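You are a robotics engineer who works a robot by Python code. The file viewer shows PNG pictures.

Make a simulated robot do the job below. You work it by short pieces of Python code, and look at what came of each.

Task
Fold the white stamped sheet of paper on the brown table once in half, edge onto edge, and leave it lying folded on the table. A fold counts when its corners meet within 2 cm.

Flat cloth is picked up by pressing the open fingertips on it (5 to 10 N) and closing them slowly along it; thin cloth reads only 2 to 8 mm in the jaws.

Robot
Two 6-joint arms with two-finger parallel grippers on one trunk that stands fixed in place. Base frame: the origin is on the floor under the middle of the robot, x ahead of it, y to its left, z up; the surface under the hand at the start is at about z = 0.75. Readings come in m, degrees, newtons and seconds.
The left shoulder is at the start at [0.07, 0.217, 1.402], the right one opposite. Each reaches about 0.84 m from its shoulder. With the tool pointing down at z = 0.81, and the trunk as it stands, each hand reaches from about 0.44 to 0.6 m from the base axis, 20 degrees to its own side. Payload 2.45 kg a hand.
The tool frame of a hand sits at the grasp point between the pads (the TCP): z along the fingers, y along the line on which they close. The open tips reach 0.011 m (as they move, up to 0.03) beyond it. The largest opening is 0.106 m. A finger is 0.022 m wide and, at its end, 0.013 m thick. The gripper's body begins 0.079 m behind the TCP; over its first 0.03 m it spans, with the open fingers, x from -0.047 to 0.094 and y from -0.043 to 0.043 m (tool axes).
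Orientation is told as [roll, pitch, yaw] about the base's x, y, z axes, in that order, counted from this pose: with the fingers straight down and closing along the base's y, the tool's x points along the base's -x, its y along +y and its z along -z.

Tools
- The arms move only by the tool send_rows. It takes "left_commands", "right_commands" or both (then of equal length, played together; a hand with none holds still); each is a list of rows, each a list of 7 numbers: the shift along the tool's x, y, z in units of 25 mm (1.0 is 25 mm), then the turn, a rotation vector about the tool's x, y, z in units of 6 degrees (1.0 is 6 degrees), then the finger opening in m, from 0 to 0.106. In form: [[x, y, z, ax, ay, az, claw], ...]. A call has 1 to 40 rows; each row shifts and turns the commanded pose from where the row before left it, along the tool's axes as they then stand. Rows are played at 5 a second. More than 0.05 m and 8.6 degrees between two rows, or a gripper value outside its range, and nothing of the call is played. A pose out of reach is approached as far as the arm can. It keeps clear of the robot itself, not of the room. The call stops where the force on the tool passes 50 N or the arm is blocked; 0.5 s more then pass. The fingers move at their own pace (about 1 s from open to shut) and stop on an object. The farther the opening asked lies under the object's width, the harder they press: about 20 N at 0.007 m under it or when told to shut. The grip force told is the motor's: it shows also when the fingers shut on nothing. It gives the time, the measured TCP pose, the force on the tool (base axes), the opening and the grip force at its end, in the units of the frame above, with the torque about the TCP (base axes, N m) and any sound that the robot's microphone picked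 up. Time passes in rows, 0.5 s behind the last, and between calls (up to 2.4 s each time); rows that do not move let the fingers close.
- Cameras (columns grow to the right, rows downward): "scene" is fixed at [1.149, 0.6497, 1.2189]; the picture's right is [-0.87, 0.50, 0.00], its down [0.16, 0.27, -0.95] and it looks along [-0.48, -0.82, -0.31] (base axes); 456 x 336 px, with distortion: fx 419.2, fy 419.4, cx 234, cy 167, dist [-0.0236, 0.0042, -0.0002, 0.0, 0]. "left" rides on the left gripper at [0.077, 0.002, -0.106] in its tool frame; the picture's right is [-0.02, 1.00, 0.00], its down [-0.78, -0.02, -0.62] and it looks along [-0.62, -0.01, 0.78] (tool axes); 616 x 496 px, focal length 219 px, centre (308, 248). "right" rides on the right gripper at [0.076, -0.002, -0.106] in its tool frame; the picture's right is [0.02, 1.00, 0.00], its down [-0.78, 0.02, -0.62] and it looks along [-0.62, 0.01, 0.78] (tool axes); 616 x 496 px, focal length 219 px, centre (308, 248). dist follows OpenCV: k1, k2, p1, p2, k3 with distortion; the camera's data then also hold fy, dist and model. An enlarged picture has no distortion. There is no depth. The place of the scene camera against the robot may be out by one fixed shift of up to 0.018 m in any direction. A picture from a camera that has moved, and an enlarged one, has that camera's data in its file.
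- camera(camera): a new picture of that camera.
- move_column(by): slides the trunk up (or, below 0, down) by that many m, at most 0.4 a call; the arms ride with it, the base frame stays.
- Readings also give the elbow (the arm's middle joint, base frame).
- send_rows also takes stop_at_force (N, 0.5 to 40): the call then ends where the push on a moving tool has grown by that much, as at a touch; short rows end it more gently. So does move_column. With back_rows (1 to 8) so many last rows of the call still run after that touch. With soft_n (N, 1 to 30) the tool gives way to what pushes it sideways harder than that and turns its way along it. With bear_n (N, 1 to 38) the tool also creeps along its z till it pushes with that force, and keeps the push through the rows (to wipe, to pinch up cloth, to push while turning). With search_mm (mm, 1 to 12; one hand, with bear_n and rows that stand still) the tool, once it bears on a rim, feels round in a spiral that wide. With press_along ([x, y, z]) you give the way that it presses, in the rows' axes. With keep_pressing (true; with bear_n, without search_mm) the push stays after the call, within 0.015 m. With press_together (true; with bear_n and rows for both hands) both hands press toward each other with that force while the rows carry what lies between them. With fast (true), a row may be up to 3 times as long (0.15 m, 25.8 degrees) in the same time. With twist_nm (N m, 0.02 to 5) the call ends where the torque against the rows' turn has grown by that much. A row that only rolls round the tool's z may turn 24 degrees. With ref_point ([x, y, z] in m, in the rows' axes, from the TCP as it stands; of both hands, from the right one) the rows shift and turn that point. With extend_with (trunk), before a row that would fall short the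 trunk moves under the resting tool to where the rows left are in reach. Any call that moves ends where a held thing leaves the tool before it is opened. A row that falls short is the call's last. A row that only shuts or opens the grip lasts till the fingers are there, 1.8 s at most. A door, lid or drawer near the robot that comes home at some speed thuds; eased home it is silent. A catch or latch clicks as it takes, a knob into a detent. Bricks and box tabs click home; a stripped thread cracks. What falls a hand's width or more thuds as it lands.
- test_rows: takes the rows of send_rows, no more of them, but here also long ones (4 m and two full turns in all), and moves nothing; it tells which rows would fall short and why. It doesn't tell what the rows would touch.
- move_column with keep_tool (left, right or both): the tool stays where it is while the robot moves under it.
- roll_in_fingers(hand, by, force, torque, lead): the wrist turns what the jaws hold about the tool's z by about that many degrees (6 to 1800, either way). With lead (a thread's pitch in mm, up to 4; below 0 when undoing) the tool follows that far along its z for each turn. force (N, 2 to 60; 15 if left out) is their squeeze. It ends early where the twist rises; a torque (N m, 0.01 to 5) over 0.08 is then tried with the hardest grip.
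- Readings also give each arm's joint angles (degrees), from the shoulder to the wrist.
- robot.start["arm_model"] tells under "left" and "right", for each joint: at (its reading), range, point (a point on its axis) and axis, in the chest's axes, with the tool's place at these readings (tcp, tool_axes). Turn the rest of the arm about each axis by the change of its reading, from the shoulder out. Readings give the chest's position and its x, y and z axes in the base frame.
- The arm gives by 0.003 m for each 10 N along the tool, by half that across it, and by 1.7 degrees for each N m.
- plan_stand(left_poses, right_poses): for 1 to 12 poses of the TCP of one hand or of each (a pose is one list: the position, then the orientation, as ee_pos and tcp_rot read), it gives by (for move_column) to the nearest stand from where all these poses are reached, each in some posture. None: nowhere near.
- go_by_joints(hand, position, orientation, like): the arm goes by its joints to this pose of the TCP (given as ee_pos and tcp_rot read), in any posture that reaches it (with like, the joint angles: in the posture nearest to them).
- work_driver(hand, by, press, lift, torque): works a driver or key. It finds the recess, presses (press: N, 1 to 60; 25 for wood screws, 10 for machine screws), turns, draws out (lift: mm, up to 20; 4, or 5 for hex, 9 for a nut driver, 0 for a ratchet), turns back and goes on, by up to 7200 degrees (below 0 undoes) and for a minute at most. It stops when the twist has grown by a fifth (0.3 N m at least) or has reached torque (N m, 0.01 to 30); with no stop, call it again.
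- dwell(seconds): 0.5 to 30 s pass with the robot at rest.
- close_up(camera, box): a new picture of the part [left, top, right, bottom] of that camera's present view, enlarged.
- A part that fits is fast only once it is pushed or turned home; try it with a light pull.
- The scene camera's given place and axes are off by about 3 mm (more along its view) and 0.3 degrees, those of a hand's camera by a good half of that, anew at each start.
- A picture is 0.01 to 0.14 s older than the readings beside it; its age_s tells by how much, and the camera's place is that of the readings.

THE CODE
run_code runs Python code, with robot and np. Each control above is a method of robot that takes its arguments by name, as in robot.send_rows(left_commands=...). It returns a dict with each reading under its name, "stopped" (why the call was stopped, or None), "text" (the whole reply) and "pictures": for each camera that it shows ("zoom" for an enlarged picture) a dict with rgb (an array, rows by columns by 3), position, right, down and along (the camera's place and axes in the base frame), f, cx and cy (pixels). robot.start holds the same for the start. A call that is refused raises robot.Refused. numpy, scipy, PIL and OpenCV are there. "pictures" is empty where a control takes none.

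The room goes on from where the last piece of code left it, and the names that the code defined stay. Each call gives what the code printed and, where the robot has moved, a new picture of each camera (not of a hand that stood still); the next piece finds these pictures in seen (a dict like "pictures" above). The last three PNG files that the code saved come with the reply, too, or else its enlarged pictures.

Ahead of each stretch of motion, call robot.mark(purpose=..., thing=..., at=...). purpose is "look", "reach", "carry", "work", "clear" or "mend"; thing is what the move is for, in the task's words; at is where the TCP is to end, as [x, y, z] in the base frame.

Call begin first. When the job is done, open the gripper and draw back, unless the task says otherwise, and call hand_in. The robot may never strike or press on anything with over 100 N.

Request:
begin()

```text
The code runs in /workdir/runs/start0.
clock: 0.0
left_ee_pos: [0.5331, 0.2159, 0.9395]
left_tcp_rot: [0.1, 0.1, -0.1]
left_force: [0.3, 0.9, -0.3]
left_torque: [-0.02, -0.03, 0.0]
left_opening: 0.106
left_finger_force: 0.1
left_joint angles: [21.4, 0.1, 0.0, 77.9, 0.1, -99.3, 0.0]
left_elbow: [0.2038, 0.2164, 1.1325]
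right_ee_pos: [0.3789, -0.472, 1.0104]
right_tcp_rot: [0.0, 0.0, 0.1]
right_force: [0.7, 0.3, -0.2]
right_torque: [-0.01, 0.0, 0.02]
right_opening: 0.1059
right_finger_force: 0.0
right_joint angles: [-26.5, 86.2, 0.0, 102.8, 80.0, -65.0, 14.2]
right_elbow: [0.089, -0.5162, 1.3695]
trunk travel left (down, up): [-0.874, 0.066]
chest position: [0.0028, -0.0016, 1.4026]
chest axes: [[1.0, -0.0004, -0.0025], [0.0004, 1.0, 0.0013], [0.0025, -0.0013, 1.0]]
at 0 s; pictures: scene, right, left
```

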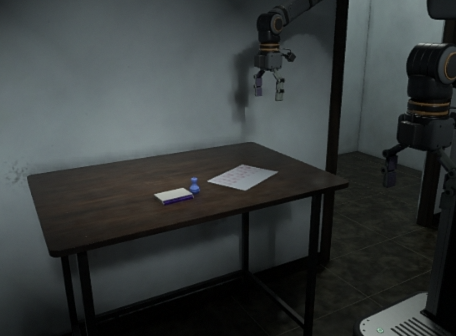

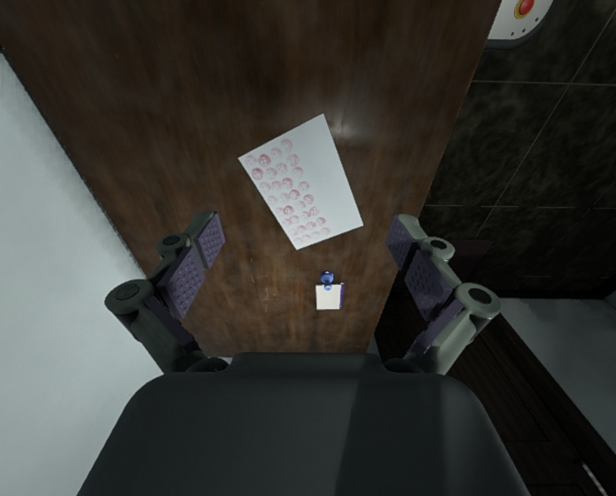

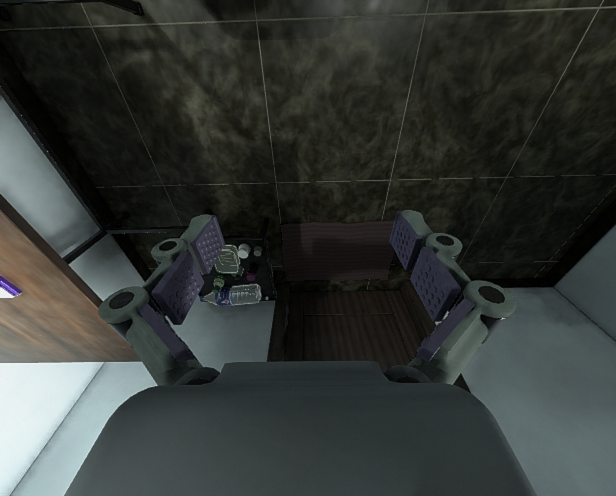

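```python
import json
print(robot.start.keys())
print(robot.start['arm_model'])
for k,p in robot.start['pictures'].items():
    print(k,{a:b for a,b in p.items() if a!='rgb'})
z1=robot.close_up(camera='right',box=[220,100,390,270])
z2=robot.close_up(camera='scene',box=[190,145,300,205])
z3=robot.close_up(camera='scene',box=[10,120,360,290])
for z in (z1,z2,z3):
    p=z['pictures']['zoom']; print(p['rgb'].shape,{a:b for a,b in p.items() if a!='rgb'})
```

```text
dict_keys(['stopped', 'text', 'clock', 'left_ee_pos', 'left_tcp_rot', 'left_force', 'left_torque', 'left_opening', 'left_finger_force', 'left_joint angles', 'left_elbow', 'right_ee_pos', 'right_tcp_rot', 'right_force', 'right_torque', 'right_opening', 'right_finger_force', 'right_joint angles', 'right_elbow', 'trunk travel left (down, up)', 'chest position', 'chest axes', 'pictures', 'arm_model'])
{'left': {'at': [21.43, 0.08, 0.0, 77.9, 0.09, -99.25, 0.02], 'range': [[-66.0, 170.0], [-23.0, 147.0], [0.0, 0.0], [2.0, 144.0], [-164.0, 164.0], [-115.0, 55.0], [-172.0, 172.0]], 'point': [[0.0665, 0.1494, 0.0004], [0.0665, 0.2185, 0.0003], [0.0993, 0.2185, -0.0827], [0.2034, 0.2185, -0.2655], [0.3101, 0.2186, -0.2777], [0.5263, 0.2187, -0.2416], [0.5265, 0.2186, -0.2966]], 'axis': [[0.0, -1.0, 0.0013], [0.9299, 0.0005, 0.3677], [0.0, 0.0, 0.0], [0.0005, -1.0, 0.0], [-0.9864, -0.0005, -0.1647], [0.0002, -1.0, 0.0016], [-0.0039, 0.0016, 1.0]], 'slides': [False, False, False, False, False, False, False], 'tcp': [0.5272, 0.2183, -0.4586], 'tool_axes': [[-1.0, -0.0006, -0.0039], [-0.0006, 1.0, -0.0016], [0.0039, -0.0016, -1.0]]}, 'right': {'at': [-26.52, 86.23, 0.0, 102.82, 80.03, -64.96, 14.18], 'range': [[-66.0, 170.0], [-23.0, 147.0], [0.0, 0.0], [2.0, 144.0], [-164.0, 164.0], [-115.0, 55.0], [-172.0, 172.0]], 'point':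 [[0.0665, -0.1459, 0.0008], [0.0665, -0.2149, 0.0009], [0.0639, -0.304, -0.0043], [0.0843, -0.5119, -0.0294], [0.1801, -0.5179, -0.0774], [0.3731, -0.4695, -0.1695], [0.3733, -0.4695, -0.2245]], 'axis': [[0.0, -1.0, 0.0013], [-0.8959, 0.0006, 0.4443], [0.0, 0.0, 0.0], [0.4433, -0.0646, 0.894], [0.88, 0.2209, -0.4204], [0.2445, -0.9696, 0.0024], [0.0036, -0.0015, -1.0]], 'slides': [False, False, False, False, False, False, False], 'tcp': [0.3738, -0.4698, -0.3865], 'tool_axes': [[-1.0, 0.0004, -0.0036], [0.0004, 1.0, -0.0015], [0.0036, -0.0015, -1.0]]}}
scene {'position': array([1.149 , 0.6497, 1.2189]), 'right': array([-0.8658,  0.5004,  0.    ]), 'down': array([ 0.1571,  0.2719, -0.9494]), 'along': array([-0.4751, -0.822 , -0.314 ]), 'f': 419.2, 'cx': 234.0, 'cy': 167.0, 'fy': 419.4, 'dist': array([-0.0236,  0.0042, -0.0002,  0.    ,  0.    ]), 'model': 'radial', 'age_s': 0.085}
right {'position': array([ 0.3032, -0.4728,  1.1164]), 'right': array([-0.0198,  0.9998,  0.0014]), 'down': array([0.7844, 0.0146, 0.6201]), 'along': array([ 0.62  ,  0.0135, -0.7846]), 'f': 218.9, 'cx': 308.0, 'cy': 248.0, 'age_s': 0.037}
left {'position': array([0.4556, 0.2175, 1.0456]), 'right': array([2.350e-02, 9.998e-01, 5.000e-04]), 'down': array([ 0.7833, -0.0188,  0.6213]), 'along': array([ 0.6211, -0.0142, -0.7836]), 'f': 218.9, 'cx': 308.0, 'cy': 248.0, 'age_s': 0.049}
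(496, 616, 3) {'position': array([ 0.3032, -0.4728,  1.1164]), 'right': array([-0.0198,  0.9998,  0.0014]), 'down': array([0.7844, 0.0146, 0.6201]), 'along': array([ 0.62  ,  0.0135, -0.7846]), 'f': 638.6, 'cx': 316.8, 'cy': 431.8, 'age_s': 0.037}
(334, 456, 3) {'position': array([1.149 , 0.6497, 1.2189]), 'right': array([-0.8658,  0.5004,  0.    ]), 'down': array([ 0.1571,  0.2719, -0.9494]), 'along': array([-0.4751, -0.822 , -0.314 ]), 'f': 1737.2, 'cx': 182.3, 'cy': 133.7, 'age_s': 0.085}
(334, 456, 3) {'position': array([1.149 , 0.6497, 1.2189]), 'right': array([-0.8658,  0.5004,  0.    ]), 'down': array([ 0.1571,  0.2719, -0.9494]), 'along': array([-0.4751, -0.822 , -0.314 ]), 'f': 542.4, 'cx': 292.2, 'cy': 117.3, 'age_s': 0.085}
at 0 s; pictures: 002_zoom.png, 003_zoom.png, 004_zoom.png
```

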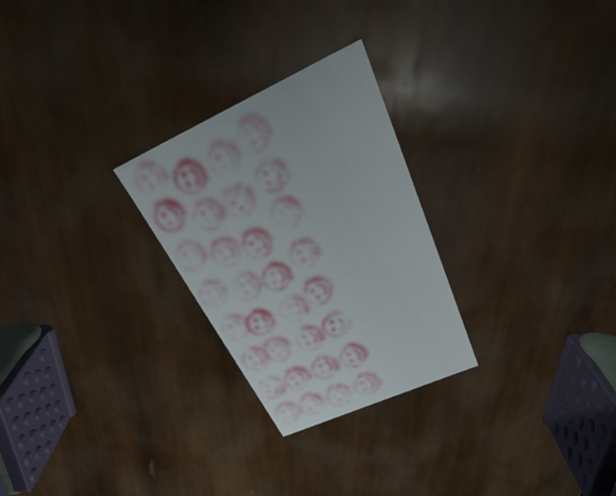

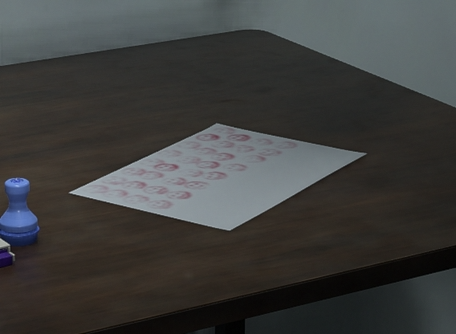

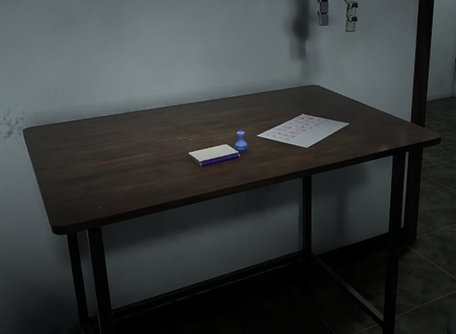

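```python
import cv2
from scipy.spatial.transform import Rotation as Rot
np.set_printoptions(precision=4,suppress=True)
def ray(p,u,v):
    fy=p.get('fy',p['f'])
    x=(u-p['cx'])/p['f']; y=(v-p['cy'])/fy
    if 'dist' in p:
        K=np.array([[p['f'],0,p['cx']],[0,fy,p['cy']],[0,0,1]])
        x,y=cv2.undistortPoints(np.array([[[u,v]]],float),K,np.array(p['dist']))[0,0]
    d=x*np.array(p['right'])+y*np.array(p['down'])+np.array(p['along'])
    return np.array(p['position']),d/np.linalg.norm(d)
def onz(p,u,v,z):
    o,d=ray(p,u,v); return o+d*(z-o[2])/d[2]
def tri(rs):
    A=np.zeros((3,3));b=np.zeros(3)
    for o,d in rs:
        M=np.eye(3)-np.outer(d,d);A+=M;b+=M@o
    X=np.linalg.solve(A,b)
    return X,[np.linalg.norm(np.cross(X-o,d)) for o,d in rs]
def proj(p,X):
    d=np.array(X)-p['position']; z=d@p['along']
    return np.array([p['cx']+p['f']*(d@p['right'])/z,p['cy']+p.get('fy',p['f'])*(d@p['down'])/z])
pr=z1['pictures']['zoom'];ps=z2['pictures']['zoom']
cr=[(113,170),(361.5,39.5),(478,365.5),(283.5,436.5)]
cs=[(217,123.5),(367,153.5),(229.5,230.5),(68.5,193)]
for a,b in zip(cr,cs):
    print(tri([ray(pr,*a),ray(ps,*b)]), onz(pr,*a,0.75), onz(ps,*b,0.75))
P=np.array([onz(pr,*a,0.75) for a in cr])
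print([np.linalg.norm(P[i]-P[(i+1)%4]) for i in range(4)])
p0=robot.start['pictures']['right'];s0=robot.start['pictures']['scene']
for a in [(500,0),(420,220),(370,345),(0,50),(140,270),(328,277),(317,285),(341,309)]:
    print(a,onz(p0,*a,0.75))
for a in [(349,182),(52,255),(27,176),(252,141),(195,191),(155,197),(192,195)]:
    print(a,onz(s0,*a,0.75))
```

```text
(array([ 0.4069, -0.5792,  0.7547]), [np.float64(0.002843233714285062), np.float64(0.002843233714285101)]) [ 0.4106 -0.5826  0.75  ] [ 0.399  -0.5872  0.75  ]
(array([ 0.343 , -0.4476,  0.7545]), [np.float64(0.003376184347691949), np.float64(0.0033761843476918037)]) [ 0.3462 -0.4494  0.75  ] [ 0.3329 -0.4556  0.75  ]
(array([ 0.5289, -0.3587,  0.7538]), [np.float64(0.0023725915669610305), np.float64(0.0023725915669610574)]) [ 0.5336 -0.3587  0.75  ] [ 0.5229 -0.3641  0.75  ]
(array([ 0.5936, -0.4899,  0.7531]), [np.float64(0.0014264377138007262), np.float64(0.0014264377138008804)]) [ 0.5976 -0.4909  0.75  ] [ 0.5899 -0.4948  0.75  ]
[np.float64(0.1480340954392467), np.float64(0.20818165096752708), np.float64(0.1469200690795006), np.float64(0.20825439179624508)]
(500, 0) [ 0.2327 -0.2573  0.75  ]
(420, 220) [ 0.5195 -0.2507  0.75  ]
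(370, 345) [ 0.9951 -0.2548  0.75  ]
(0, 50) [ 0.2864 -0.8552  0.75  ]
(140, 270) [ 0.6649 -0.8539  0.75  ]
(328, 277) [ 0.6799 -0.4171  0.75  ]
(317, 285) [ 0.7084 -0.442   0.75  ]
(341, 309) [ 0.8038 -0.372   0.75  ]
(349, 182) [ 0.1959 -0.2594  0.75  ]
(52, 255) [ 1.0906 -0.2465  0.75  ]
(27, 176) [ 1.0905 -0.8425  0.75  ]
(252, 141) [ 0.1896 -0.8525  0.75  ]
(195, 191) [ 0.6582 -0.4362  0.75  ]
(155, 197) [ 0.7801 -0.4513  0.75  ]
(192, 195) [ 0.6796 -0.4113  0.75  ]
at 0 s; pictures: none, as the robot has not moved
```

```python
from PIL import Image
ctr=P.mean(0)
u=(P[2]-P[1]+P[3]-P[0]);u/=np.linalg.norm(u)
v=np.array([-u[1],u[0],0])
ang=np.degrees(np.arctan2(u[1],u[0]));print(ctr,u,v,ang)
R0=np.diag([-1.,1,-1])
def Rof(rpy): return Rot.from_euler('xyz',rpy,degrees=True).as_matrix()@R0
def rpyof(R): return Rot.from_matrix(R@R0.T).as_euler('xyz',degrees=True)
Rp=Rof([0,0,ang-90])
def Rt(t): # fingers lean toward +u by t deg
    return Rot.from_rotvec(-v*np.radians(t)).as_matrix()@Rp
print(Rt(60),rpyof(Rt(60)))
poses=[list(ctr+[0,0,0.025])+list(rpyof(Rp)),list(ctr+[0,0,0.16])+list(rpyof(Rp)),list(ctr+[0,0,0.10])+list(rpyof(Rt(45))),list(ctr-0.02*u+[0,0,0.025])+list(rpyof(Rt(65))),
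       list(ctr+0.06*v+[0,0,0.025])+list(rpyof(Rp)),list(ctr-0.06*v+[0,0,0.025])+list(rpyof(Rp))]
poses=[[float(x) for x in p] for p in poses]
print(robot.plan_stand(right_poses=poses)['text'])
try: print(robot.plan_stand(left_poses=[[0.5,-0.39,0.78,-60,0,0]])['text'])
except Exception as e: print(e)
a=robot.close_up(camera='scene',box=[235,30,305,110])
b=robot.close_up(camera='scene',box=[365,110,456,215])
c=robot.close_up(camera='right',box=[370,190,520,380])
```

```text
[ 0.472  -0.4704  0.75  ] [0.8989 0.4381 0.    ] [-0.4381  0.8989  0.    ] 25.985736101655217
[[-0.4381  0.4495  0.7785]
 [ 0.8989  0.2191  0.3794]
 [-0.      0.866  -0.5   ]] [ 60.       0.     -64.0143]
by: None
by: None
at 0 s; pictures: scene, 007_zoom.png, 008_zoom.png, 009_zoom.png
```

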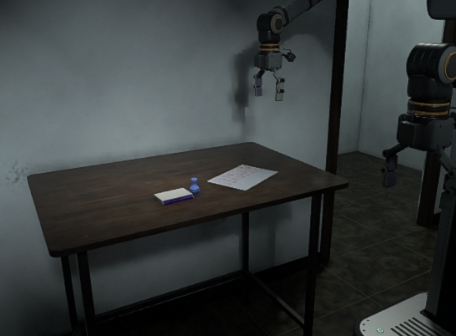

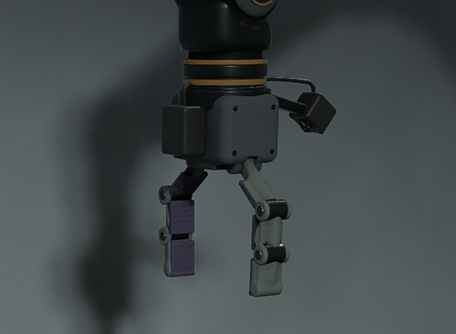

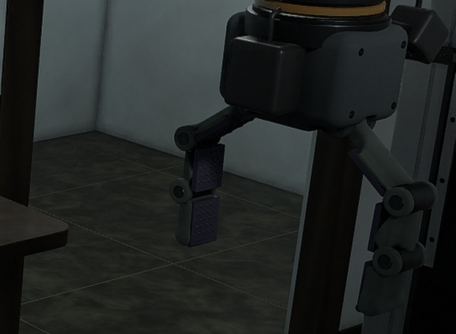

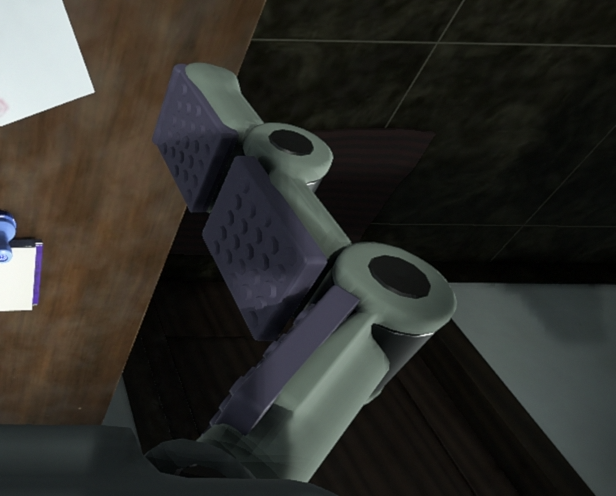

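```python
from scipy.optimize import least_squares
AM=robot.start['arm_model']['right']
q0=np.array(AM['at']);rng=np.array(AM['range']);pts=np.array(AM['point']);axs=np.array(AM['axis'])
CH=np.array(robot.start['chest position']);CA=np.array(robot.start['chest axes']).T
def fk(q,dz=0,allp=False):
    R=np.eye(3);t=np.zeros(3);o=[]
    for i in range(7):
        o.append(CH+[0,0,dz]+CA@(R@pts[i]+t))
        if i==2: continue
        Ri=Rot.from_rotvec(axs[i]/np.linalg.norm(axs[i])*np.radians(q[i]-q0[i])).as_matrix()
        t=R@(pts[i]-Ri@pts[i])+t;R=R@Ri
    p=CH+[0,0,dz]+CA@(R@np.array(AM['tcp'])+t);RR=CA@R@np.array(AM['tool_axes']).T
    return (p,RR,o) if allp else (p,RR)
print(fk(q0))
idx=[0,1,3,4,5,6]
def ik(p,R,dz,qs):
    def f(x):
        q=np.zeros(7);q[idx]=x;pp,RR=fk(q,dz)
        return np.r_[(pp-p)*1000,Rot.from_matrix(RR@R.T).as_rotvec()*200]
    r=least_squares(f,np.clip(np.array(qs)[idx],rng[idx,0]+.01,rng[idx,1]-.01),bounds=(rng[idx,0],rng[idx,1]),max_nfev=60)
    q=np.zeros(7);q[idx]=r.x
    return q,np.linalg.norm(r.fun)
np.set_printoptions(precision=3,suppress=True,linewidth=150)
for dz in (0,-0.1,-0.2,-0.3,-0.4):
    q=q0
    for t in (0,15,30,45,60,70):
        q,e=ik(ctr+[0,0,0.025],Rt(t),dz,q);print(dz,t,q.round(0),round(e,1),fk(q,dz,True)[2][3])
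    q=q0
    for t in (0,-15,-30,-45,-60):
        q,e=ik(ctr-0.05*u+[0,0,0.025],Rt(t),dz,q);print(dz,t,q.round(0),round(e,1))
```

```text
(array([ 0.3754, -0.471 ,  1.0146]), array([[-1.    ,  0.0008,  0.0011],
       [ 0.0008,  1.    , -0.0002],
       [-0.0011, -0.0002, -1.    ]]))
0 0 [ 38.  24.   0.  11.  23. -53.  35.] 4.8 [ 0.26  -0.337  1.207]
0 15 [ 39.  27.   0.   2.  48. -44.  12.] 5.7 [ 0.259 -0.352  1.216]
0 30 [ 34.  30.   0.   2.  79. -44. -12.] 5.1 [ 0.237 -0.364  1.204]
0 45 [ 23.  30.   0.  11. 105. -47. -27.] 6.5 [ 0.195 -0.368  1.178]
0 60 [ 18.  30.   0.  11. 125. -52. -41.] 28.4 [ 0.178 -0.365  1.168]
0 70 [ 16.  29.   0.  11. 135. -56. -47.] 46.1 [ 0.17  -0.362  1.162]
0 0 [ 21.  28.   0.  33.  30. -61.  37.] 0.0
0 -15 [ 38.  23.   0.  11.   9. -61.  42.] 10.0
0 -30 [ 39.  20.   0.  11.  -4. -68.  50.] 35.8
0 -45 [ 39.  17.   0.  11. -14. -74.  54.] 65.2
0 -60 [ 39.  15.   0.  11. -23. -80.  56.] 96.6
-0.1 0 [ 17.  31.   0.  59.  30. -81.  48.] 0.0 [ 0.174 -0.371  1.069]
-0.1 15 [  7.  38.   0.  67.  49. -67.  46.] 0.0 [ 0.125 -0.4    1.073]
-0.1 30 [ -2.  42.   0.  68.  70. -51.  36.] 0.0 [ 0.091 -0.417  1.083]
-0.1 45 [ -6.  43.   0.  63.  98. -42.  12.] 0.0 [ 0.076 -0.419  1.083]
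-0.1 60 [ -3.  40.   0.  50. 127. -46. -18.] 0.0 [ 0.085 -0.407  1.073]
-0.1 70 [  4.  36.   0.  34. 138. -58. -34.] 0.0 [ 0.116 -0.392  1.066]
-0.1 0 [  7.  38.   0.  67.  38. -79.  50.] 0.0
-0.1 -15 [ 19.  30.   0.  56.  19. -91.  48.] 0.0
-0.1 -30 [ 35.  23.   0.  32.  -2. -92.  47.] 0.0
-0.1 -45 [ 47.  19.   0.  11. -17. -89.  50.] 22.2
-0.1 -60 [ 46.  16.   0.  11. -26. -94.  52.] 52.9
-0.2 0 [ 14.  40.   0.  77.  38. -95.  56.] 0.0 [ 0.155 -0.407  0.989]
-0.2 15 [  1.  51.   0.  84.  59. -75.  58.] 0.0 [ 0.103 -0.447  1.016]
-0.2 30 [-12.  61.   0.  87.  80. -51.  53.] 0.0 [ 0.067 -0.476  1.054]
-0.2 45 [-22.  64.   0.  85. 109. -33.  29.] 0.0 [ 0.048 -0.484  1.071]
-0.2 60 [-23.  59.   0.  78. 142. -33.  -7.] 0.0 [ 0.037 -0.471  1.048]
-0.2 70 [-19.  53.   0.  71. 154. -40. -23.] 0.0 [ 0.037 -0.453  1.023]
-0.2 0 [  3.  50.   0.  85.  50. -89.  60.] 0.0
-0.2 -15 [  16.   38.    0.   75.   28. -106.   53.] 0.0
-0.2 -30 [  27.   29.    0.   61.    5. -114.   46.] 0.0
-0.2 -45 [  39.   22.    0.   39.  -15. -114.   43.] 0.0
-0.2 -60 [  53.   17.    0.   11.  -29. -107.   47.] 15.9
-0.3 0 [  18.   48.    0.   88.   48. -106.   62.] 0.0 [ 0.158 -0.438  0.923]
-0.3 15 [ -0.  67.   0.  95.  73. -77.  68.] 0.0 [ 0.098 -0.491  0.988]
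-0.3 30 [-24.  90.   0.  94. 105. -42.  58.] 14.0 [ 0.096 -0.514  1.091]
-0.3 45 [-32.  90.   0.  88. 143. -30.  20.] 30.7 [ 0.094 -0.514  1.087]
-0.3 60 [-30.  79.   0.  84. 164. -34.  -9.] 31.8 [ 0.066 -0.509  1.039]
-0.3 70 [-24.  69.   0.  78. 164. -41. -17.] 33.7 [ 0.053 -0.494  0.993]
-0.3 0 [  2.  66.   0.  94.  66. -94.  68.] 0.0
-0.3 -15 [  15.   49.    0.   88.   42. -115.   60.] 9.8
-0.3 -30 [  14.   47.    0.   88.   34. -115.   57.] 54.9
-0.3 -45 [  69.   22.    0.    2.  -25. -111.   42.] 38.4
-0.3 -60 [  66.   19.    0.    2.  -35. -115.   43.] 13.0
-0.4 0 [-31. 128.   0.  91. 127. -59.  65.] 0.0 [ 0.187 -0.452  1.144]
-0.4 15 [ -5.  92.   0.  99.  96. -71.  72.] 0.0 [ 0.1   -0.514  1.012]
-0.4 30 [ -5.  90.   0.  94. 103. -64.  63.] 32.9 [ 0.099 -0.514  1.   ]
-0.4 45 [-11.  90.   0.  86. 124. -54.  42.] 59.8 [ 0.098 -0.514  0.997]
-0.4 60 [-23.  89.   0.  78. 164. -49.   2.] 70.6 [ 0.093 -0.514  0.985]
-0.4 70 [-18.  79.   0.  75. 164. -53.  -5.] 71.3 [ 0.08  -0.509  0.941]
-0.4 0 [-12. 102.   0.  98. 101. -77.  72.] 0.0
-0.4 -15 [-33. 130.   0.  90. 123. -70.  67.] 0.0
-0.4 -30 [-46. 143.   0.  81. 132. -78.  64.] 0.0
-0.4 -45 [-53. 147.   0.  75. 132. -85.  63.] 20.4
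-0.4 -60 [-57. 147.   0.  73. 129. -92.  62.] 54.0
at 0 s; pictures: none, as the robot has not moved
```

```python
LOG=[]
def show(r):
    LOG.append(r)
    global cur
    cur=r
    print('t',r['clock'],'stop',r['stopped'],'pos',r['right_ee_pos'],'rot',r['right_tcp_rot'],'F',r['right_force'],'T',r['right_torque'],'open',r['right_opening'],'grip',r['right_finger_force'],'q',r['right_joint angles'])
    return r
def pose(r=None):
    r=r or cur
    return np.array(r['right_ee_pos'],float),Rof(r['right_tcp_rot'])
def rows_from(p,R,path):
    rows=[]
    for (p2,R2,g) in path:
        d=R.T@(np.array(p2)-p)/0.025
        w=Rot.from_matrix(R.T@R2).as_rotvec(degrees=True)/6
        rows.append([float(x) for x in (*d,*w,g)])
        p=np.array(p2);R=R2
    return rows
def ease(n):
    s=np.arange(1,n+1)/n
    return 0.5*s+0.5*(s*s*(3-2*s))
def seg(p,R,g,p2,R2,g2,n):
    w=Rot.from_matrix(R.T@R2).as_rotvec()
    return [(p+(np.array(p2)-p)*s,R@Rot.from_rotvec(w*s).as_matrix(),g+(g2-g)*s) for s in ease(n)]
robot.mark(purpose='reach',thing='white stamped sheet of paper',at=[0.379,-0.472,0.86])
r=show(robot.move_column(by=-0.15))
print(r['text'])
```

```text
t 2.5 stop None pos [0.3786, -0.4722, 0.8615] rot [0.0, 0.0, 0.1] F [0.7, 0.1, 0.0] T [-0.01, -0.02, 0.04] open 0.1059 grip 0.0 q [-25.9, 85.5, 0.0, 102.7, 79.6, -65.7, 14.0]
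clock: 2.5
left_ee_pos: [0.531, 0.2163, 0.7904]
left_tcp_rot: [0.1, 0.1, -0.1]
left_force: [1.2, 0.0, -0.2]
left_torque: [-0.02, 0.01, 0.0]
left_opening: 0.106
left_finger_force: 0.1
left_joint angles: [21.4, 0.1, 0.0, 78.0, 0.0, -99.4, 0.0]
left_elbow: [0.2064, 0.2146, 0.9881]
right_ee_pos: [0.3786, -0.4722, 0.8615]
right_tcp_rot: [0.0, 0.0, 0.1]
right_force: [0.7, 0.1, 0.0]
right_torque: [-0.01, -0.02, 0.04]
right_opening: 0.1059
right_finger_force: 0.0
right_joint angles: [-25.9, 85.5, 0.0, 102.7, 79.6, -65.7, 14.0]
right_elbow: [0.0908, -0.5146, 1.2174]
trunk travel left (down, up): [-0.724, 0.216]
chest position: [0.0033, -0.0011, 1.2516]
chest axes: [[1.0, 0.0, -0.0022], [0.0, 1.0, 0.0013], [0.0022, -0.0013, 1.0]]
at 2 s; pictures: scene, right, left
```

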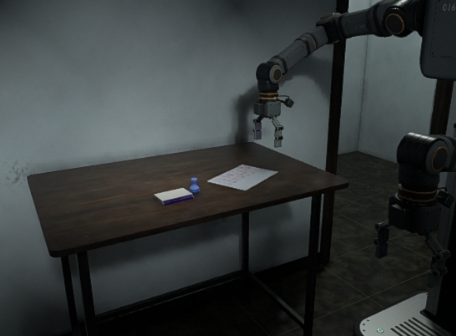

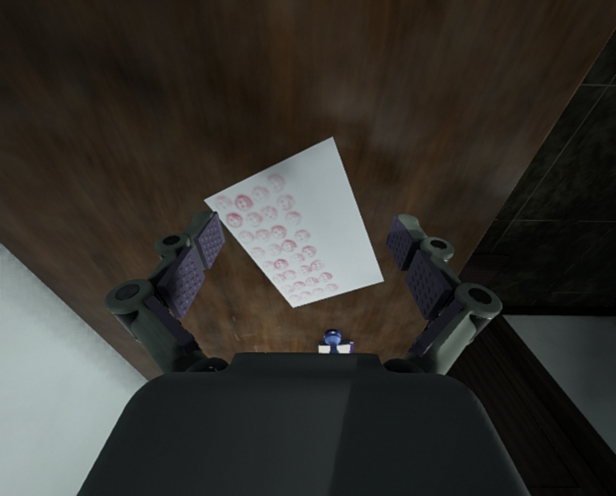

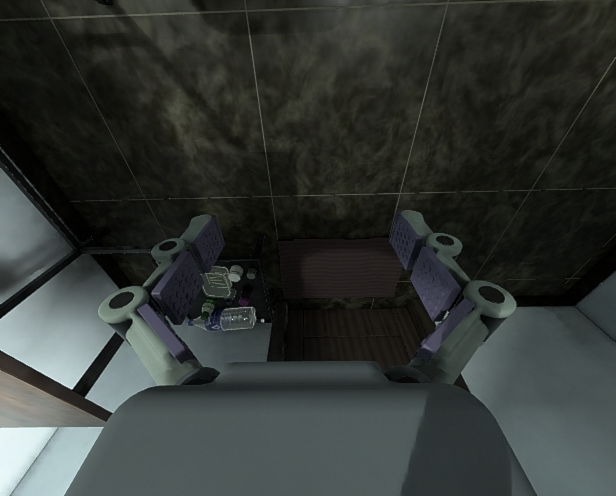

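```python
z4=robot.close_up(camera='right',box=[190,125,400,320]);p4=z4['pictures']['zoom']
def corners(p,thr=None):
    g=cv2.GaussianBlur(p['rgb'],(3,3),0).astype(float)[:,:,2]
    t,m=cv2.threshold(g.astype(np.uint8),0,255,cv2.THRESH_OTSU)
    m=cv2.morphologyEx(m,cv2.MORPH_OPEN,np.ones((3,3),np.uint8))
    cs,_=cv2.findContours(m,cv2.RETR_EXTERNAL,cv2.CHAIN_APPROX_NONE)
    c=max(cs,key=cv2.contourArea)
    ap=cv2.approxPolyDP(cv2.convexHull(c),12,True)[:,0]
    return ap
print(corners(p4),corners(pr))
p,R=pose()
path=seg(p,R,0.106,ctr+[0,0,0.05],Rp,0.05,12)
rows=rows_from(p,R,path)
print(robot.test_rows(right_commands=rows)['text'])
path2=path+seg(ctr+[0,0,0.05],Rp,0,ctr+[0,0,0.025],Rp,0,1)+seg(ctr+[0,0,0.025],Rp,0,ctr+[0,0,0.14],Rt(30),0,6)+seg(ctr+[0,0,0.14],Rt(30),0,ctr+[0,0,0.025],Rt(70),0,8)
print(robot.test_rows(right_commands=rows_from(p,R,path2))['text'])
```

```text
[[403  31]
 [533 396]
 [302 463]
 [ 78 190]] [[361  40]
 [477 365]
 [282 435]
 [114 169]]
every row is in reach
right hand would fall short: row 19 (row 19: the arm can't take that pose from this posture; short by 0.004 m and 1.0 degrees; another posture of the arm reaches the last pose; with extend_with the robot looks for a place from which the rows are in reach)
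at 2 s; pictures: scene, 013_zoom.png
```

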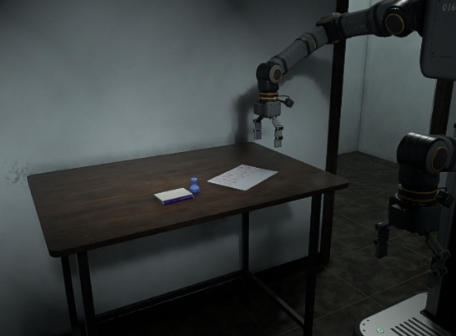

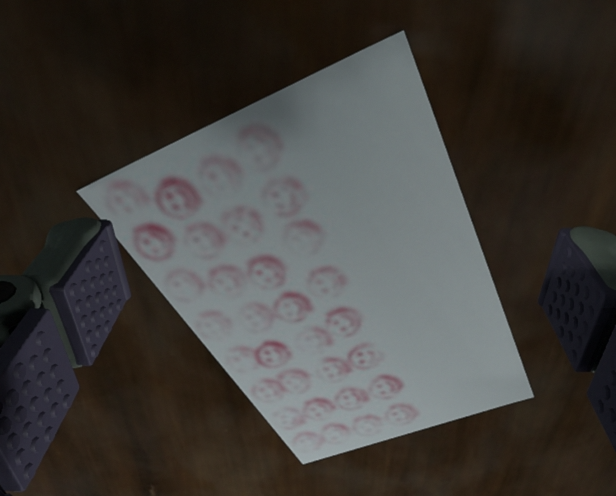

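```python
c4=[(77,190.5),(404,30.3),(534,397),(303,464)]
for a,b in zip(cr,c4):
    print(tri([ray(pr,*a),ray(p4,*b)])[0], onz(p4,*b,0.75))
P4=np.array([onz(p4,*a,0.75) for a in c4])
print([np.linalg.norm(P4[i]-P4[(i+1)%4]) for i in range(4)],P4.mean(0))
uu=(P4[2]-P4[1]+P4[3]-P4[0]);print(np.degrees(np.arctan2(uu[1],uu[0])))
for dz in (-0.15,-0.1):
  for h,t,du in [(0.025,0,0),(0.08,10,0),(0.12,20,0),(0.12,35,-0.02),(0.1,50,-0.02),(0.06,60,-0.03),(0.025,70,-0.04)]:
    q,e=ik(ctr+du*u+[0,0,h],Rt(t),dz,[0,40,0,70,60,-60,40]);print(dz,h,t,q.round(0),round(e,1))
```

```text
[ 0.411 -0.584  0.746] [ 0.409 -0.583  0.75 ]
[ 0.348 -0.448  0.73 ] [ 0.344 -0.45   0.75 ]
[ 0.537 -0.357  0.745] [ 0.531 -0.359  0.75 ]
[ 0.601 -0.491  0.745] [ 0.595 -0.491  0.75 ]
[np.float64(0.14756479832078112), np.float64(0.20764479440703268), np.float64(0.14651951119797382), np.float64(0.20753468644915735)] [ 0.47  -0.471  0.75 ]
26.052348154203596
-0.15 0.025 0 [ 15.  35.   0.  70.  34. -88.  52.] 0.0
-0.15 0.08 10 [  6.  48.   0.  83.  53. -83.  59.] 0.0
-0.15 0.12 20 [ -6.  63.   0.  91.  72. -67.  63.] 0.0
-0.15 0.12 35 [-36.  90.   0.  91. 124. -26.  37.] 9.9
-0.15 0.1 50 [-40.  81.   0.  88. 164. -22. -10.] 0.9
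-0.15 0.06 60 [-27.  59.   0.  76. 151. -35. -16.] 0.0
-0.15 0.025 70 [-16.  47.   0.  58. 152. -50. -30.] 0.0
-0.1 0.025 0 [ 17.  31.   0.  59.  30. -81.  48.] 0.0
-0.1 0.08 10 [  7.  42.   0.  76.  47. -78.  54.] 0.0
-0.1 0.12 20 [ -3.  54.   0.  85.  65. -67.  57.] 0.0
-0.1 0.12 35 [-23.  68.   0.  87.  95. -38.  44.] 0.0
-0.1 0.1 50 [-23.  60.   0.  79. 124. -32.   9.] 0.0
-0.1 0.06 60 [-16.  48.   0.  63. 137. -42. -16.] 0.0
-0.1 0.025 70 [ -1.  39.   0.  36. 143. -60. -36.] 0.0
at 2 s; pictures: none, as the robot has not moved
```

```python
ctr=np.array([0.471,-0.4707,0.748])
p,R=pose()
tgt=np.array([ctr[0],ctr[1],0.795])
robot.mark(purpose='reach',thing='white stamped sheet of paper',at=[float(x) for x in tgt])
path=seg(p,R,0.106,tgt,Rp,0.065,12)
r=show(robot.send_rows(right_commands=rows_from(p,R,path)))
z5=robot.close_up(camera='scene',box=[195,115,305,200])
```

```text
t 5.8 stop None pos [0.47, -0.4721, 0.7959] rot [0.0, 0.3, -64.2] F [0.1, -0.9, -0.2] T [0.02, 0.01, -0.01] open 0.0647 grip 0.0 q [13.0, 38.5, 0.0, 75.0, 37.5, -91.2, 54.9]
at 6 s; pictures: scene, right, 018_zoom.png
```

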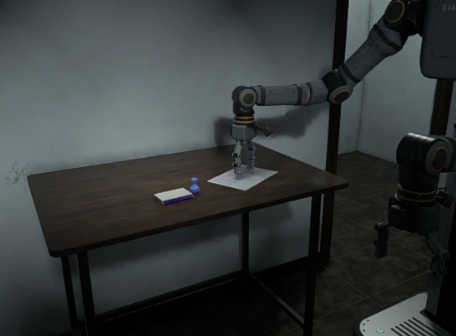

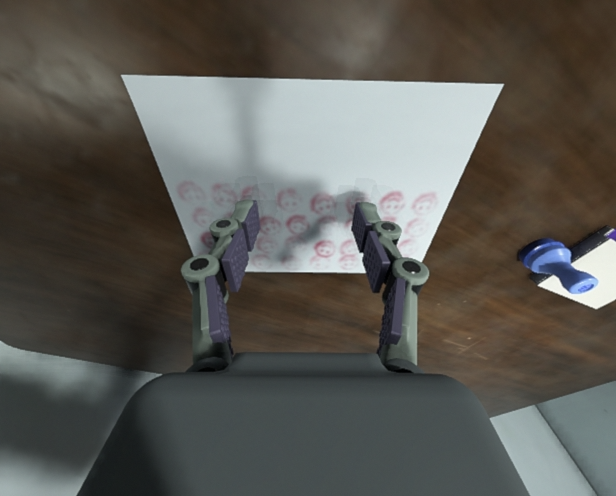

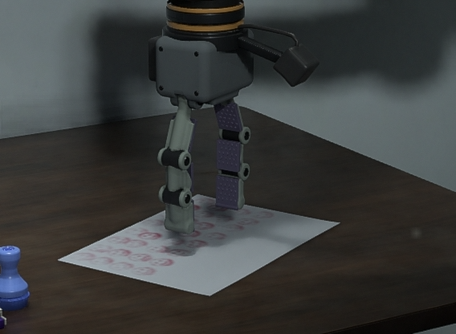

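```python
ph=seen['right']
def sub(p,pts,w=4):
    g=cv2.cvtColor(p['rgb'],cv2.COLOR_RGB2GRAY)
    return cv2.cornerSubPix(g,np.array(pts,np.float32).reshape(-1,1,2),(w,w),(-1,-1),(3,40,0.001))[:,0]
pp=sub(ph,[(121,74.5),(504,84)]);print(pp)
def uv(X): 
    d=np.array(X)-ctr; return np.array([d@u,d@v,X[2]])
for a,b,c in zip(pp,[c4[1],c4[2]],[cr[1],cr[2]]):
    print(uv(onz(ph,*a,0.748)),uv(tri([ray(ph,*a),ray(p4,*b),ray(pr,*c)])[0]))
np.set_printoptions(precision=4,suppress=True,linewidth=150)
for a in pp: print(uv(onz(ph,*a,0.748)))
print(uv(pose()[0]))
z6=robot.close_up(camera='right',box=[220,160,400,300]);p6=z6['pictures']['zoom']
# fingertips in the tool frame
p,R=pose()
for s in (-1,1):
  for zt in (0.02,0.025,0.03):
    print(s,zt,proj(p6,p+R@[0.011,s*0.0647/2,zt]))
```

```text
[[120.201  74.474]
 [503.73   83.491]]
[-0.106  0.073  0.748] [-0.104  0.074  0.751]
[0.106 0.073 0.748] [0.108 0.074 0.746]
[-0.1064  0.0731  0.748 ]
[0.1061 0.0733 0.748 ]
[-0.0015 -0.0008  0.7959]
-1 0.02 [128.6966 160.4887]
-1 0.025 [133.4829 148.169 ]
-1 0.03 [138.0114 136.5129]
1 0.02 [479.7029 167.7828]
1 0.025 [474.8035 155.3393]
1 0.03 [470.1664 143.5621]
at 6 s; pictures: 020_zoom.png
```

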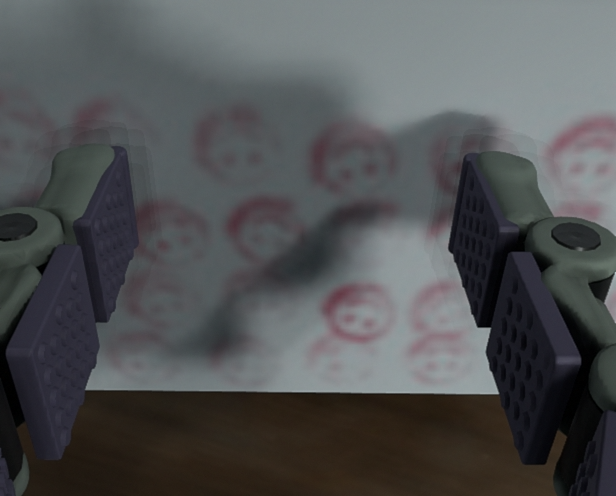

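```python
p,R=pose()
tgt=ctr+0.0015*u; tgt[2]=0.769
robot.mark(purpose='reach',thing='white stamped sheet of paper',at=[float(tgt[0]),float(tgt[1]),0.774])
mid=tgt.copy();mid[2]=0.783
path=[(p+(mid-p)*0.5,Rp,0.065),(mid,Rp,0.065)]+[(mid+(tgt-mid)*k/5,Rp,0.065) for k in range(1,6)]
r=show(robot.send_rows(right_commands=rows_from(p,R,path),stop_at_force=3))
print(uv(pose()[0]))
if r['stopped']:
    robot.mark(purpose='work',thing='white stamped sheet of paper',at=[float(x) for x in pose()[0]])
    r=show(robot.send_rows(right_commands=[[0,0,0,0,0,0,g] for g in (0.065,0.065,0.062,0.059,0.056,0.053,0.05,0.047,0.044)],bear_n=6,keep_pressing=True))
    print(r['text'])
z5=robot.close_up(camera='scene',box=[195,125,295,200])
```

```text
t 7.7 stop stopped in row 6 (right hand): the force on the tool changed by as much as was asked; the commanded pose now lies on the row's line, as far along as the tool got pos [0.4722, -0.4698, 0.7765] rot [-0.1, -0.3, -64.3] F [-0.8, 1.5, 0.9] T [0.03, -0.07, -0.01] open 0.0647 grip 0.3 q [13.6, 36.3, 0.0, 72.2, 34.8, -88.8, 53.7]
[0.0015 0.0003 0.7765]
t 10.0 stop None pos [0.4727, -0.4692, 0.7805] rot [0.0, -0.5, -64.0] F [-0.1, 0.4, 7.9] T [-0.02, 0.06, 0.0] open 0.0435 grip 2.1 q [13.7, 36.4, 0.0, 72.5, 34.8, -89.0, 53.7]
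clock: 10.0
left_ee_pos: [0.5319, 0.2166, 0.7896]
left_tcp_rot: [0.1, 0.1, -0.1]
left_force: [0.5, 0.2, -0.5]
left_mean force: [-0.03, 0.14, -0.04]
left_torque: [0.02, 0.01, 0.01]
left_opening: 0.106
left_finger_force: 0.0
left_joint angles: [21.5, 0.0, 0.0, 77.9, -0.1, -99.3, 0.0]
left_elbow: [0.2088, 0.2168, 0.9872]
right_ee_pos: [0.4727, -0.4692, 0.7805]
right_tcp_rot: [0.0, -0.5, -64.0]
right_force: [-0.1, 0.4, 7.9]
right_mean force: [-0.01, -0.11, 6.94]
right_still pressing with: 6
right_torque: [-0.02, 0.06, 0.0]
right_opening: 0.0435
right_finger_force: 2.1
right_joint angles: [13.7, 36.4, 0.0, 72.5, 34.8, -89.0, 53.7]
right_elbow: [0.1576, -0.3934, 1.0287]
right joints allow a turn about the tool's z of: [110.0, -220.0]
trunk travel left (down, up): [-0.724, 0.216]
chest position: [0.0017, 0.0008, 1.251]
chest axes: [[1.0, 0.0, -0.002], [0.0, 1.0, 0.0001], [0.002, -0.0001, 1.0]]
at 10 s; pictures: scene, right, 023_zoom.png
```

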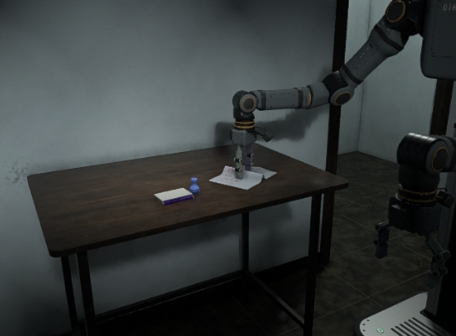

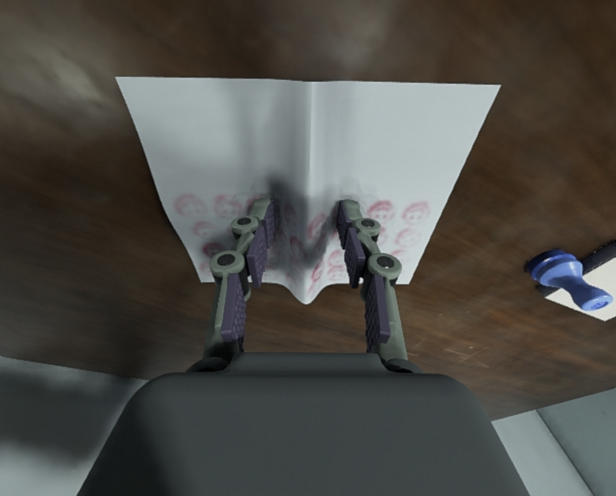

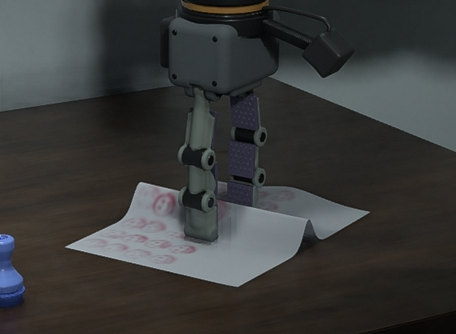

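```python
za=robot.close_up(camera='right',box=[100,50,520,330])
zb=robot.close_up(camera='right',box=[245,230,365,320])
zc=robot.close_up(camera='scene',box=[205,145,285,200])
ph=seen['right']
pp=sub(ph,[(116,76.5),(501,85)]);print(pp)
for a in pp: print(uv(onz(ph,*a,0.751)))
print(uv(pose()[0]))
```

```text
[[114.5389  76.4027]
 [500.6926  84.4868]]
[-0.0931  0.0741  0.751 ]
[0.0962 0.0751 0.751 ]
[0.0022 0.0006 0.7805]
at 10 s; pictures: 025_zoom.png, 026_zoom.png, 027_zoom.png
```

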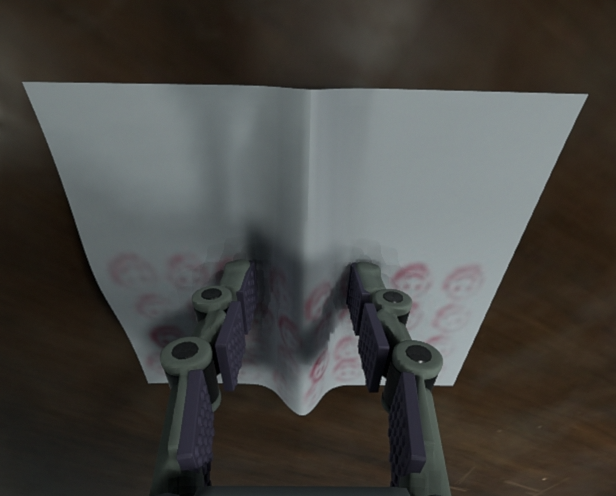

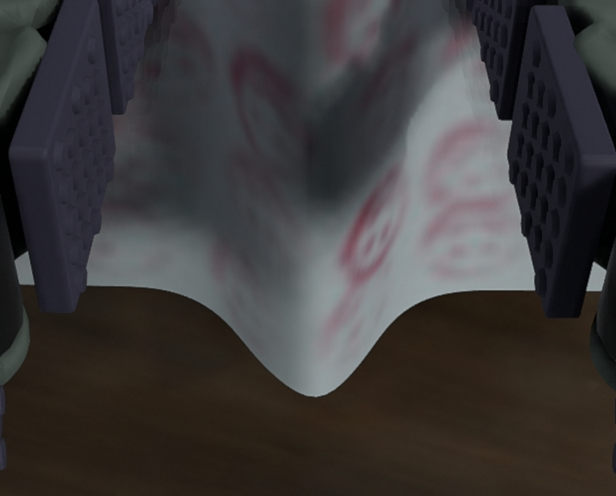

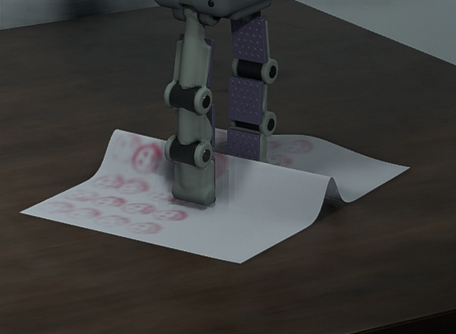

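```python
robot.mark(purpose='work',thing='white stamped sheet of paper',at=[float(x) for x in pose()[0]])
gs=list(np.arange(0.041,0.0,-0.003))+[0,0,0]
r=show(robot.send_rows(right_commands=[[0,0,0,0,0,0,float(g)] for g in gs],bear_n=5))
zc=robot.close_up(camera='scene',box=[205,140,285,200])
za=robot.close_up(camera='right',box=[140,50,480,330])
```

```text
t 21.6 stop None pos [0.4727, -0.4692, 0.7788] rot [0.2, -0.1, -64.2] F [-0.1, 0.4, 4.7] T [0.01, 0.03, 0.02] open 0.0014 grip 19.6 q [14.0, 36.3, 0.0, 72.0, 35.1, -89.1, 53.5]
at 22 s; pictures: scene, right, 029_zoom.png, 030_zoom.png
```

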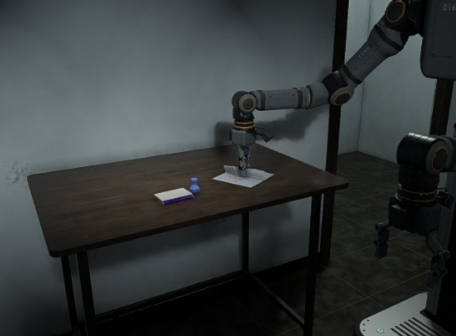

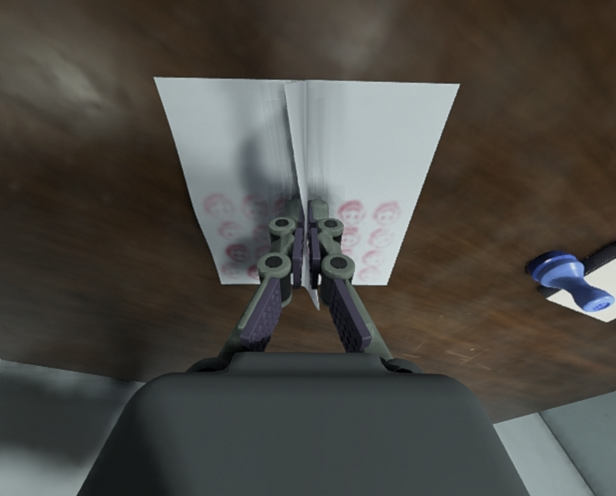

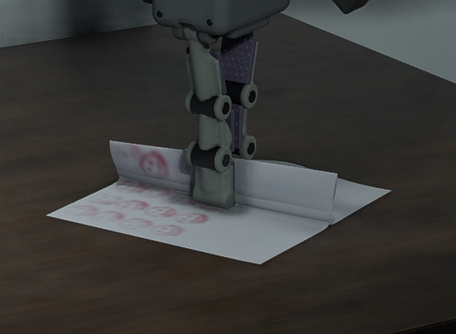

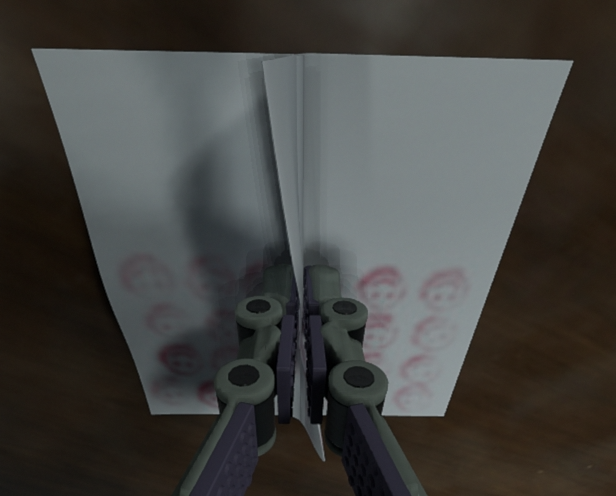

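```python
p,R=pose()
robot.mark(purpose='work',thing='white stamped sheet of paper',at=[float(p[0]),float(p[1]),float(p[2]+0.045)])
r=show(robot.move_column(by=0.045))
zc=robot.close_up(camera='scene',box=[200,125,290,200])
za=robot.close_up(camera='right',box=[160,50,460,330])
```

```text
t 22.9 stop None pos [0.4723, -0.4696, 0.8208] rot [0.1, -0.1, -64.2] F [-1.3, 0.8, -0.6] T [-0.01, 0.0, -0.03] open 0.0014 grip 20.6 q [13.9, 36.3, 0.0, 71.8, 35.1, -88.8, 53.5]
at 23 s; pictures: scene, right, left, 033_zoom.png, 034_zoom.png
```

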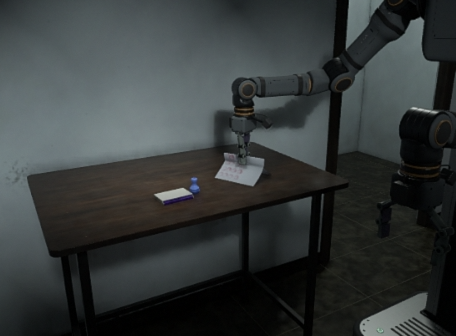

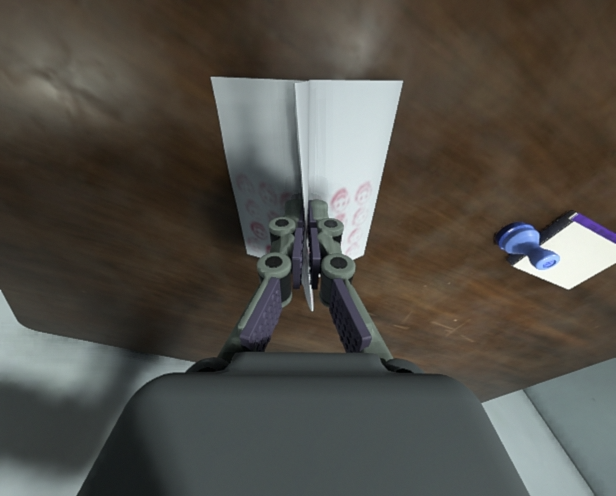

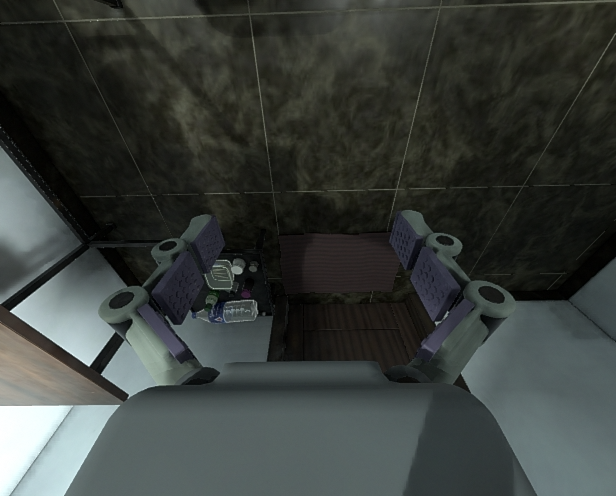

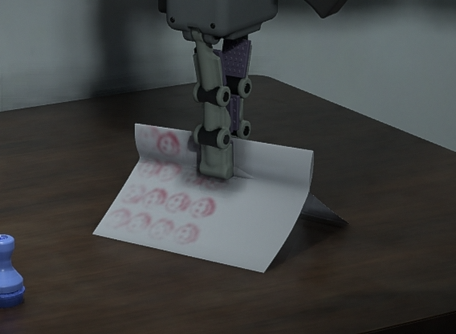

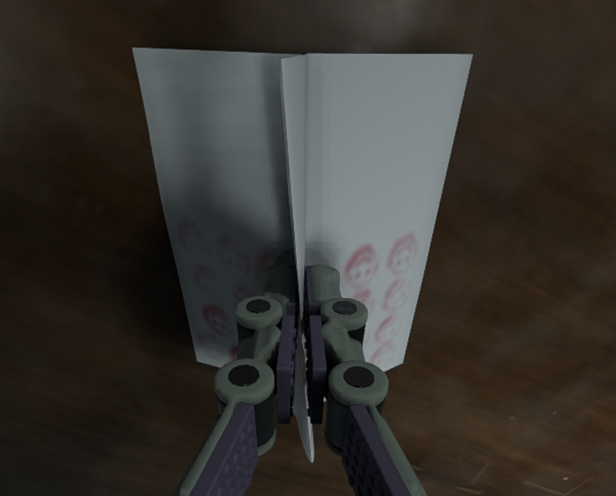

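```python
TIP=0.028
def tip(p,R): return p+R[:,2]*TIP
def tp(uc,h,t,vc=0.0):
    R=Rt(t); X=ctr+uc*u+vc*v; X[2]=0.751+h
    return X-R[:,2]*TIP,R
p,R=pose();print(uv(tip(p,R)))
p2,R2=tp(0.002,0.088,20)
path=seg(p,R,0,p2,R2,0,8)
robot.mark(purpose='work',thing='white stamped sheet of paper',at=[float(x) for x in p2])
r=show(robot.send_rows(right_commands=rows_from(p,R,path)))
zc=robot.close_up(camera='scene',box=[195,115,295,200])
za=robot.close_up(camera='right',box=[190,50,430,330])
```

```text
[0.0017 0.0004 0.7928]
t 25.7 stop None pos [0.4649, -0.4746, 0.8669] rot [19.8, 0.1, -63.6] F [0.4, -0.4, 0.0] T [0.0, 0.02, 0.02] open 0.0014 grip 19.0 q [-7.1, 58.0, 0.0, 87.5, 68.6, -64.3, 58.5]
at 26 s; pictures: scene, right, 037_zoom.png, 038_zoom.png
```

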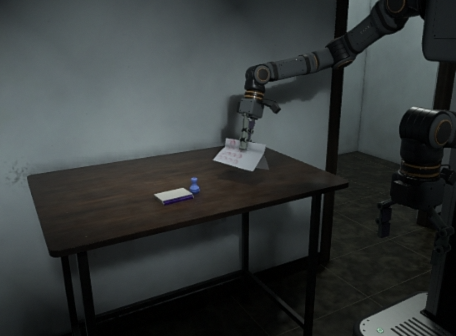

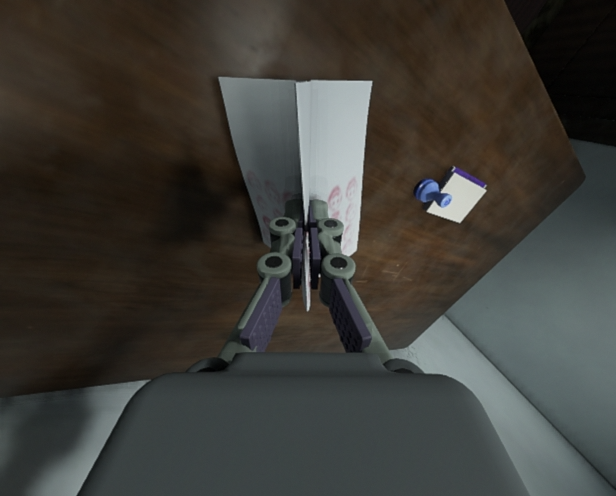

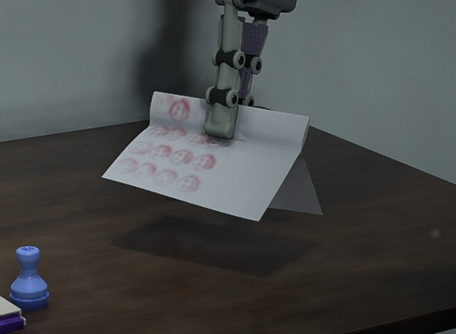

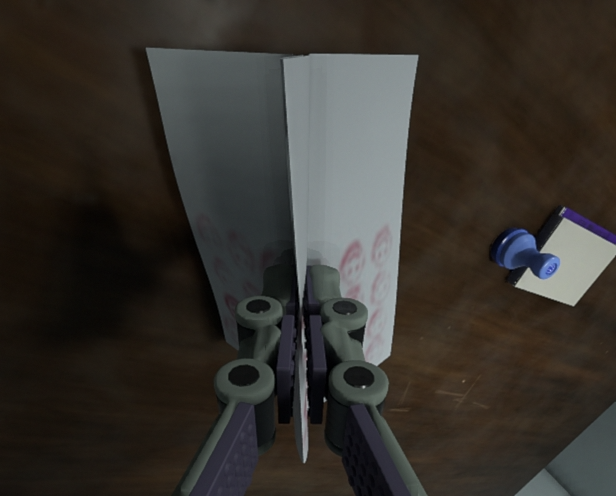

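```python
zd=robot.close_up(camera='scene',box=[208,130,276,180]);pd=zd['pictures']['zoom']
pa=za['pictures']['zoom'];pc=zc['pictures']['zoom']
p,R=pose();T=tip(p,R)
for name,a,b in [('+u near',(418,55),(260,221)),('-u near',(146,47),(323,214)),('+u far',(391,356),(102,178)),('fold near',(284,58),(310,117)),('fold far',(305,462),(153,92))]:
    X,e=tri([ray(pa,*a),ray(pc,*b)]);print(name,uv(X),R.T@(X-T),np.round(e,4))
```

```text
+u near [0.0593 0.0771 0.8034] [0.0774 0.0415 0.0546] [0.0019 0.0019]
-u near [-0.0401  0.0775  0.7809] [ 0.0784 -0.0596  0.0421] [0.0023 0.0023]
+u far [ 0.0681 -0.0678  0.8151] [-0.0676  0.0529  0.046 ] [0.0003 0.0003]
fold near [-0.0161  0.0768  0.8701] [ 0.0777 -0.0069 -0.0337] [0.0019 0.0019]
fold far [-0.0066 -0.0678  0.8709] [-0.0669  0.0015 -0.0318] [0.0009 0.0009]
at 26 s; pictures: 040_zoom.png
```

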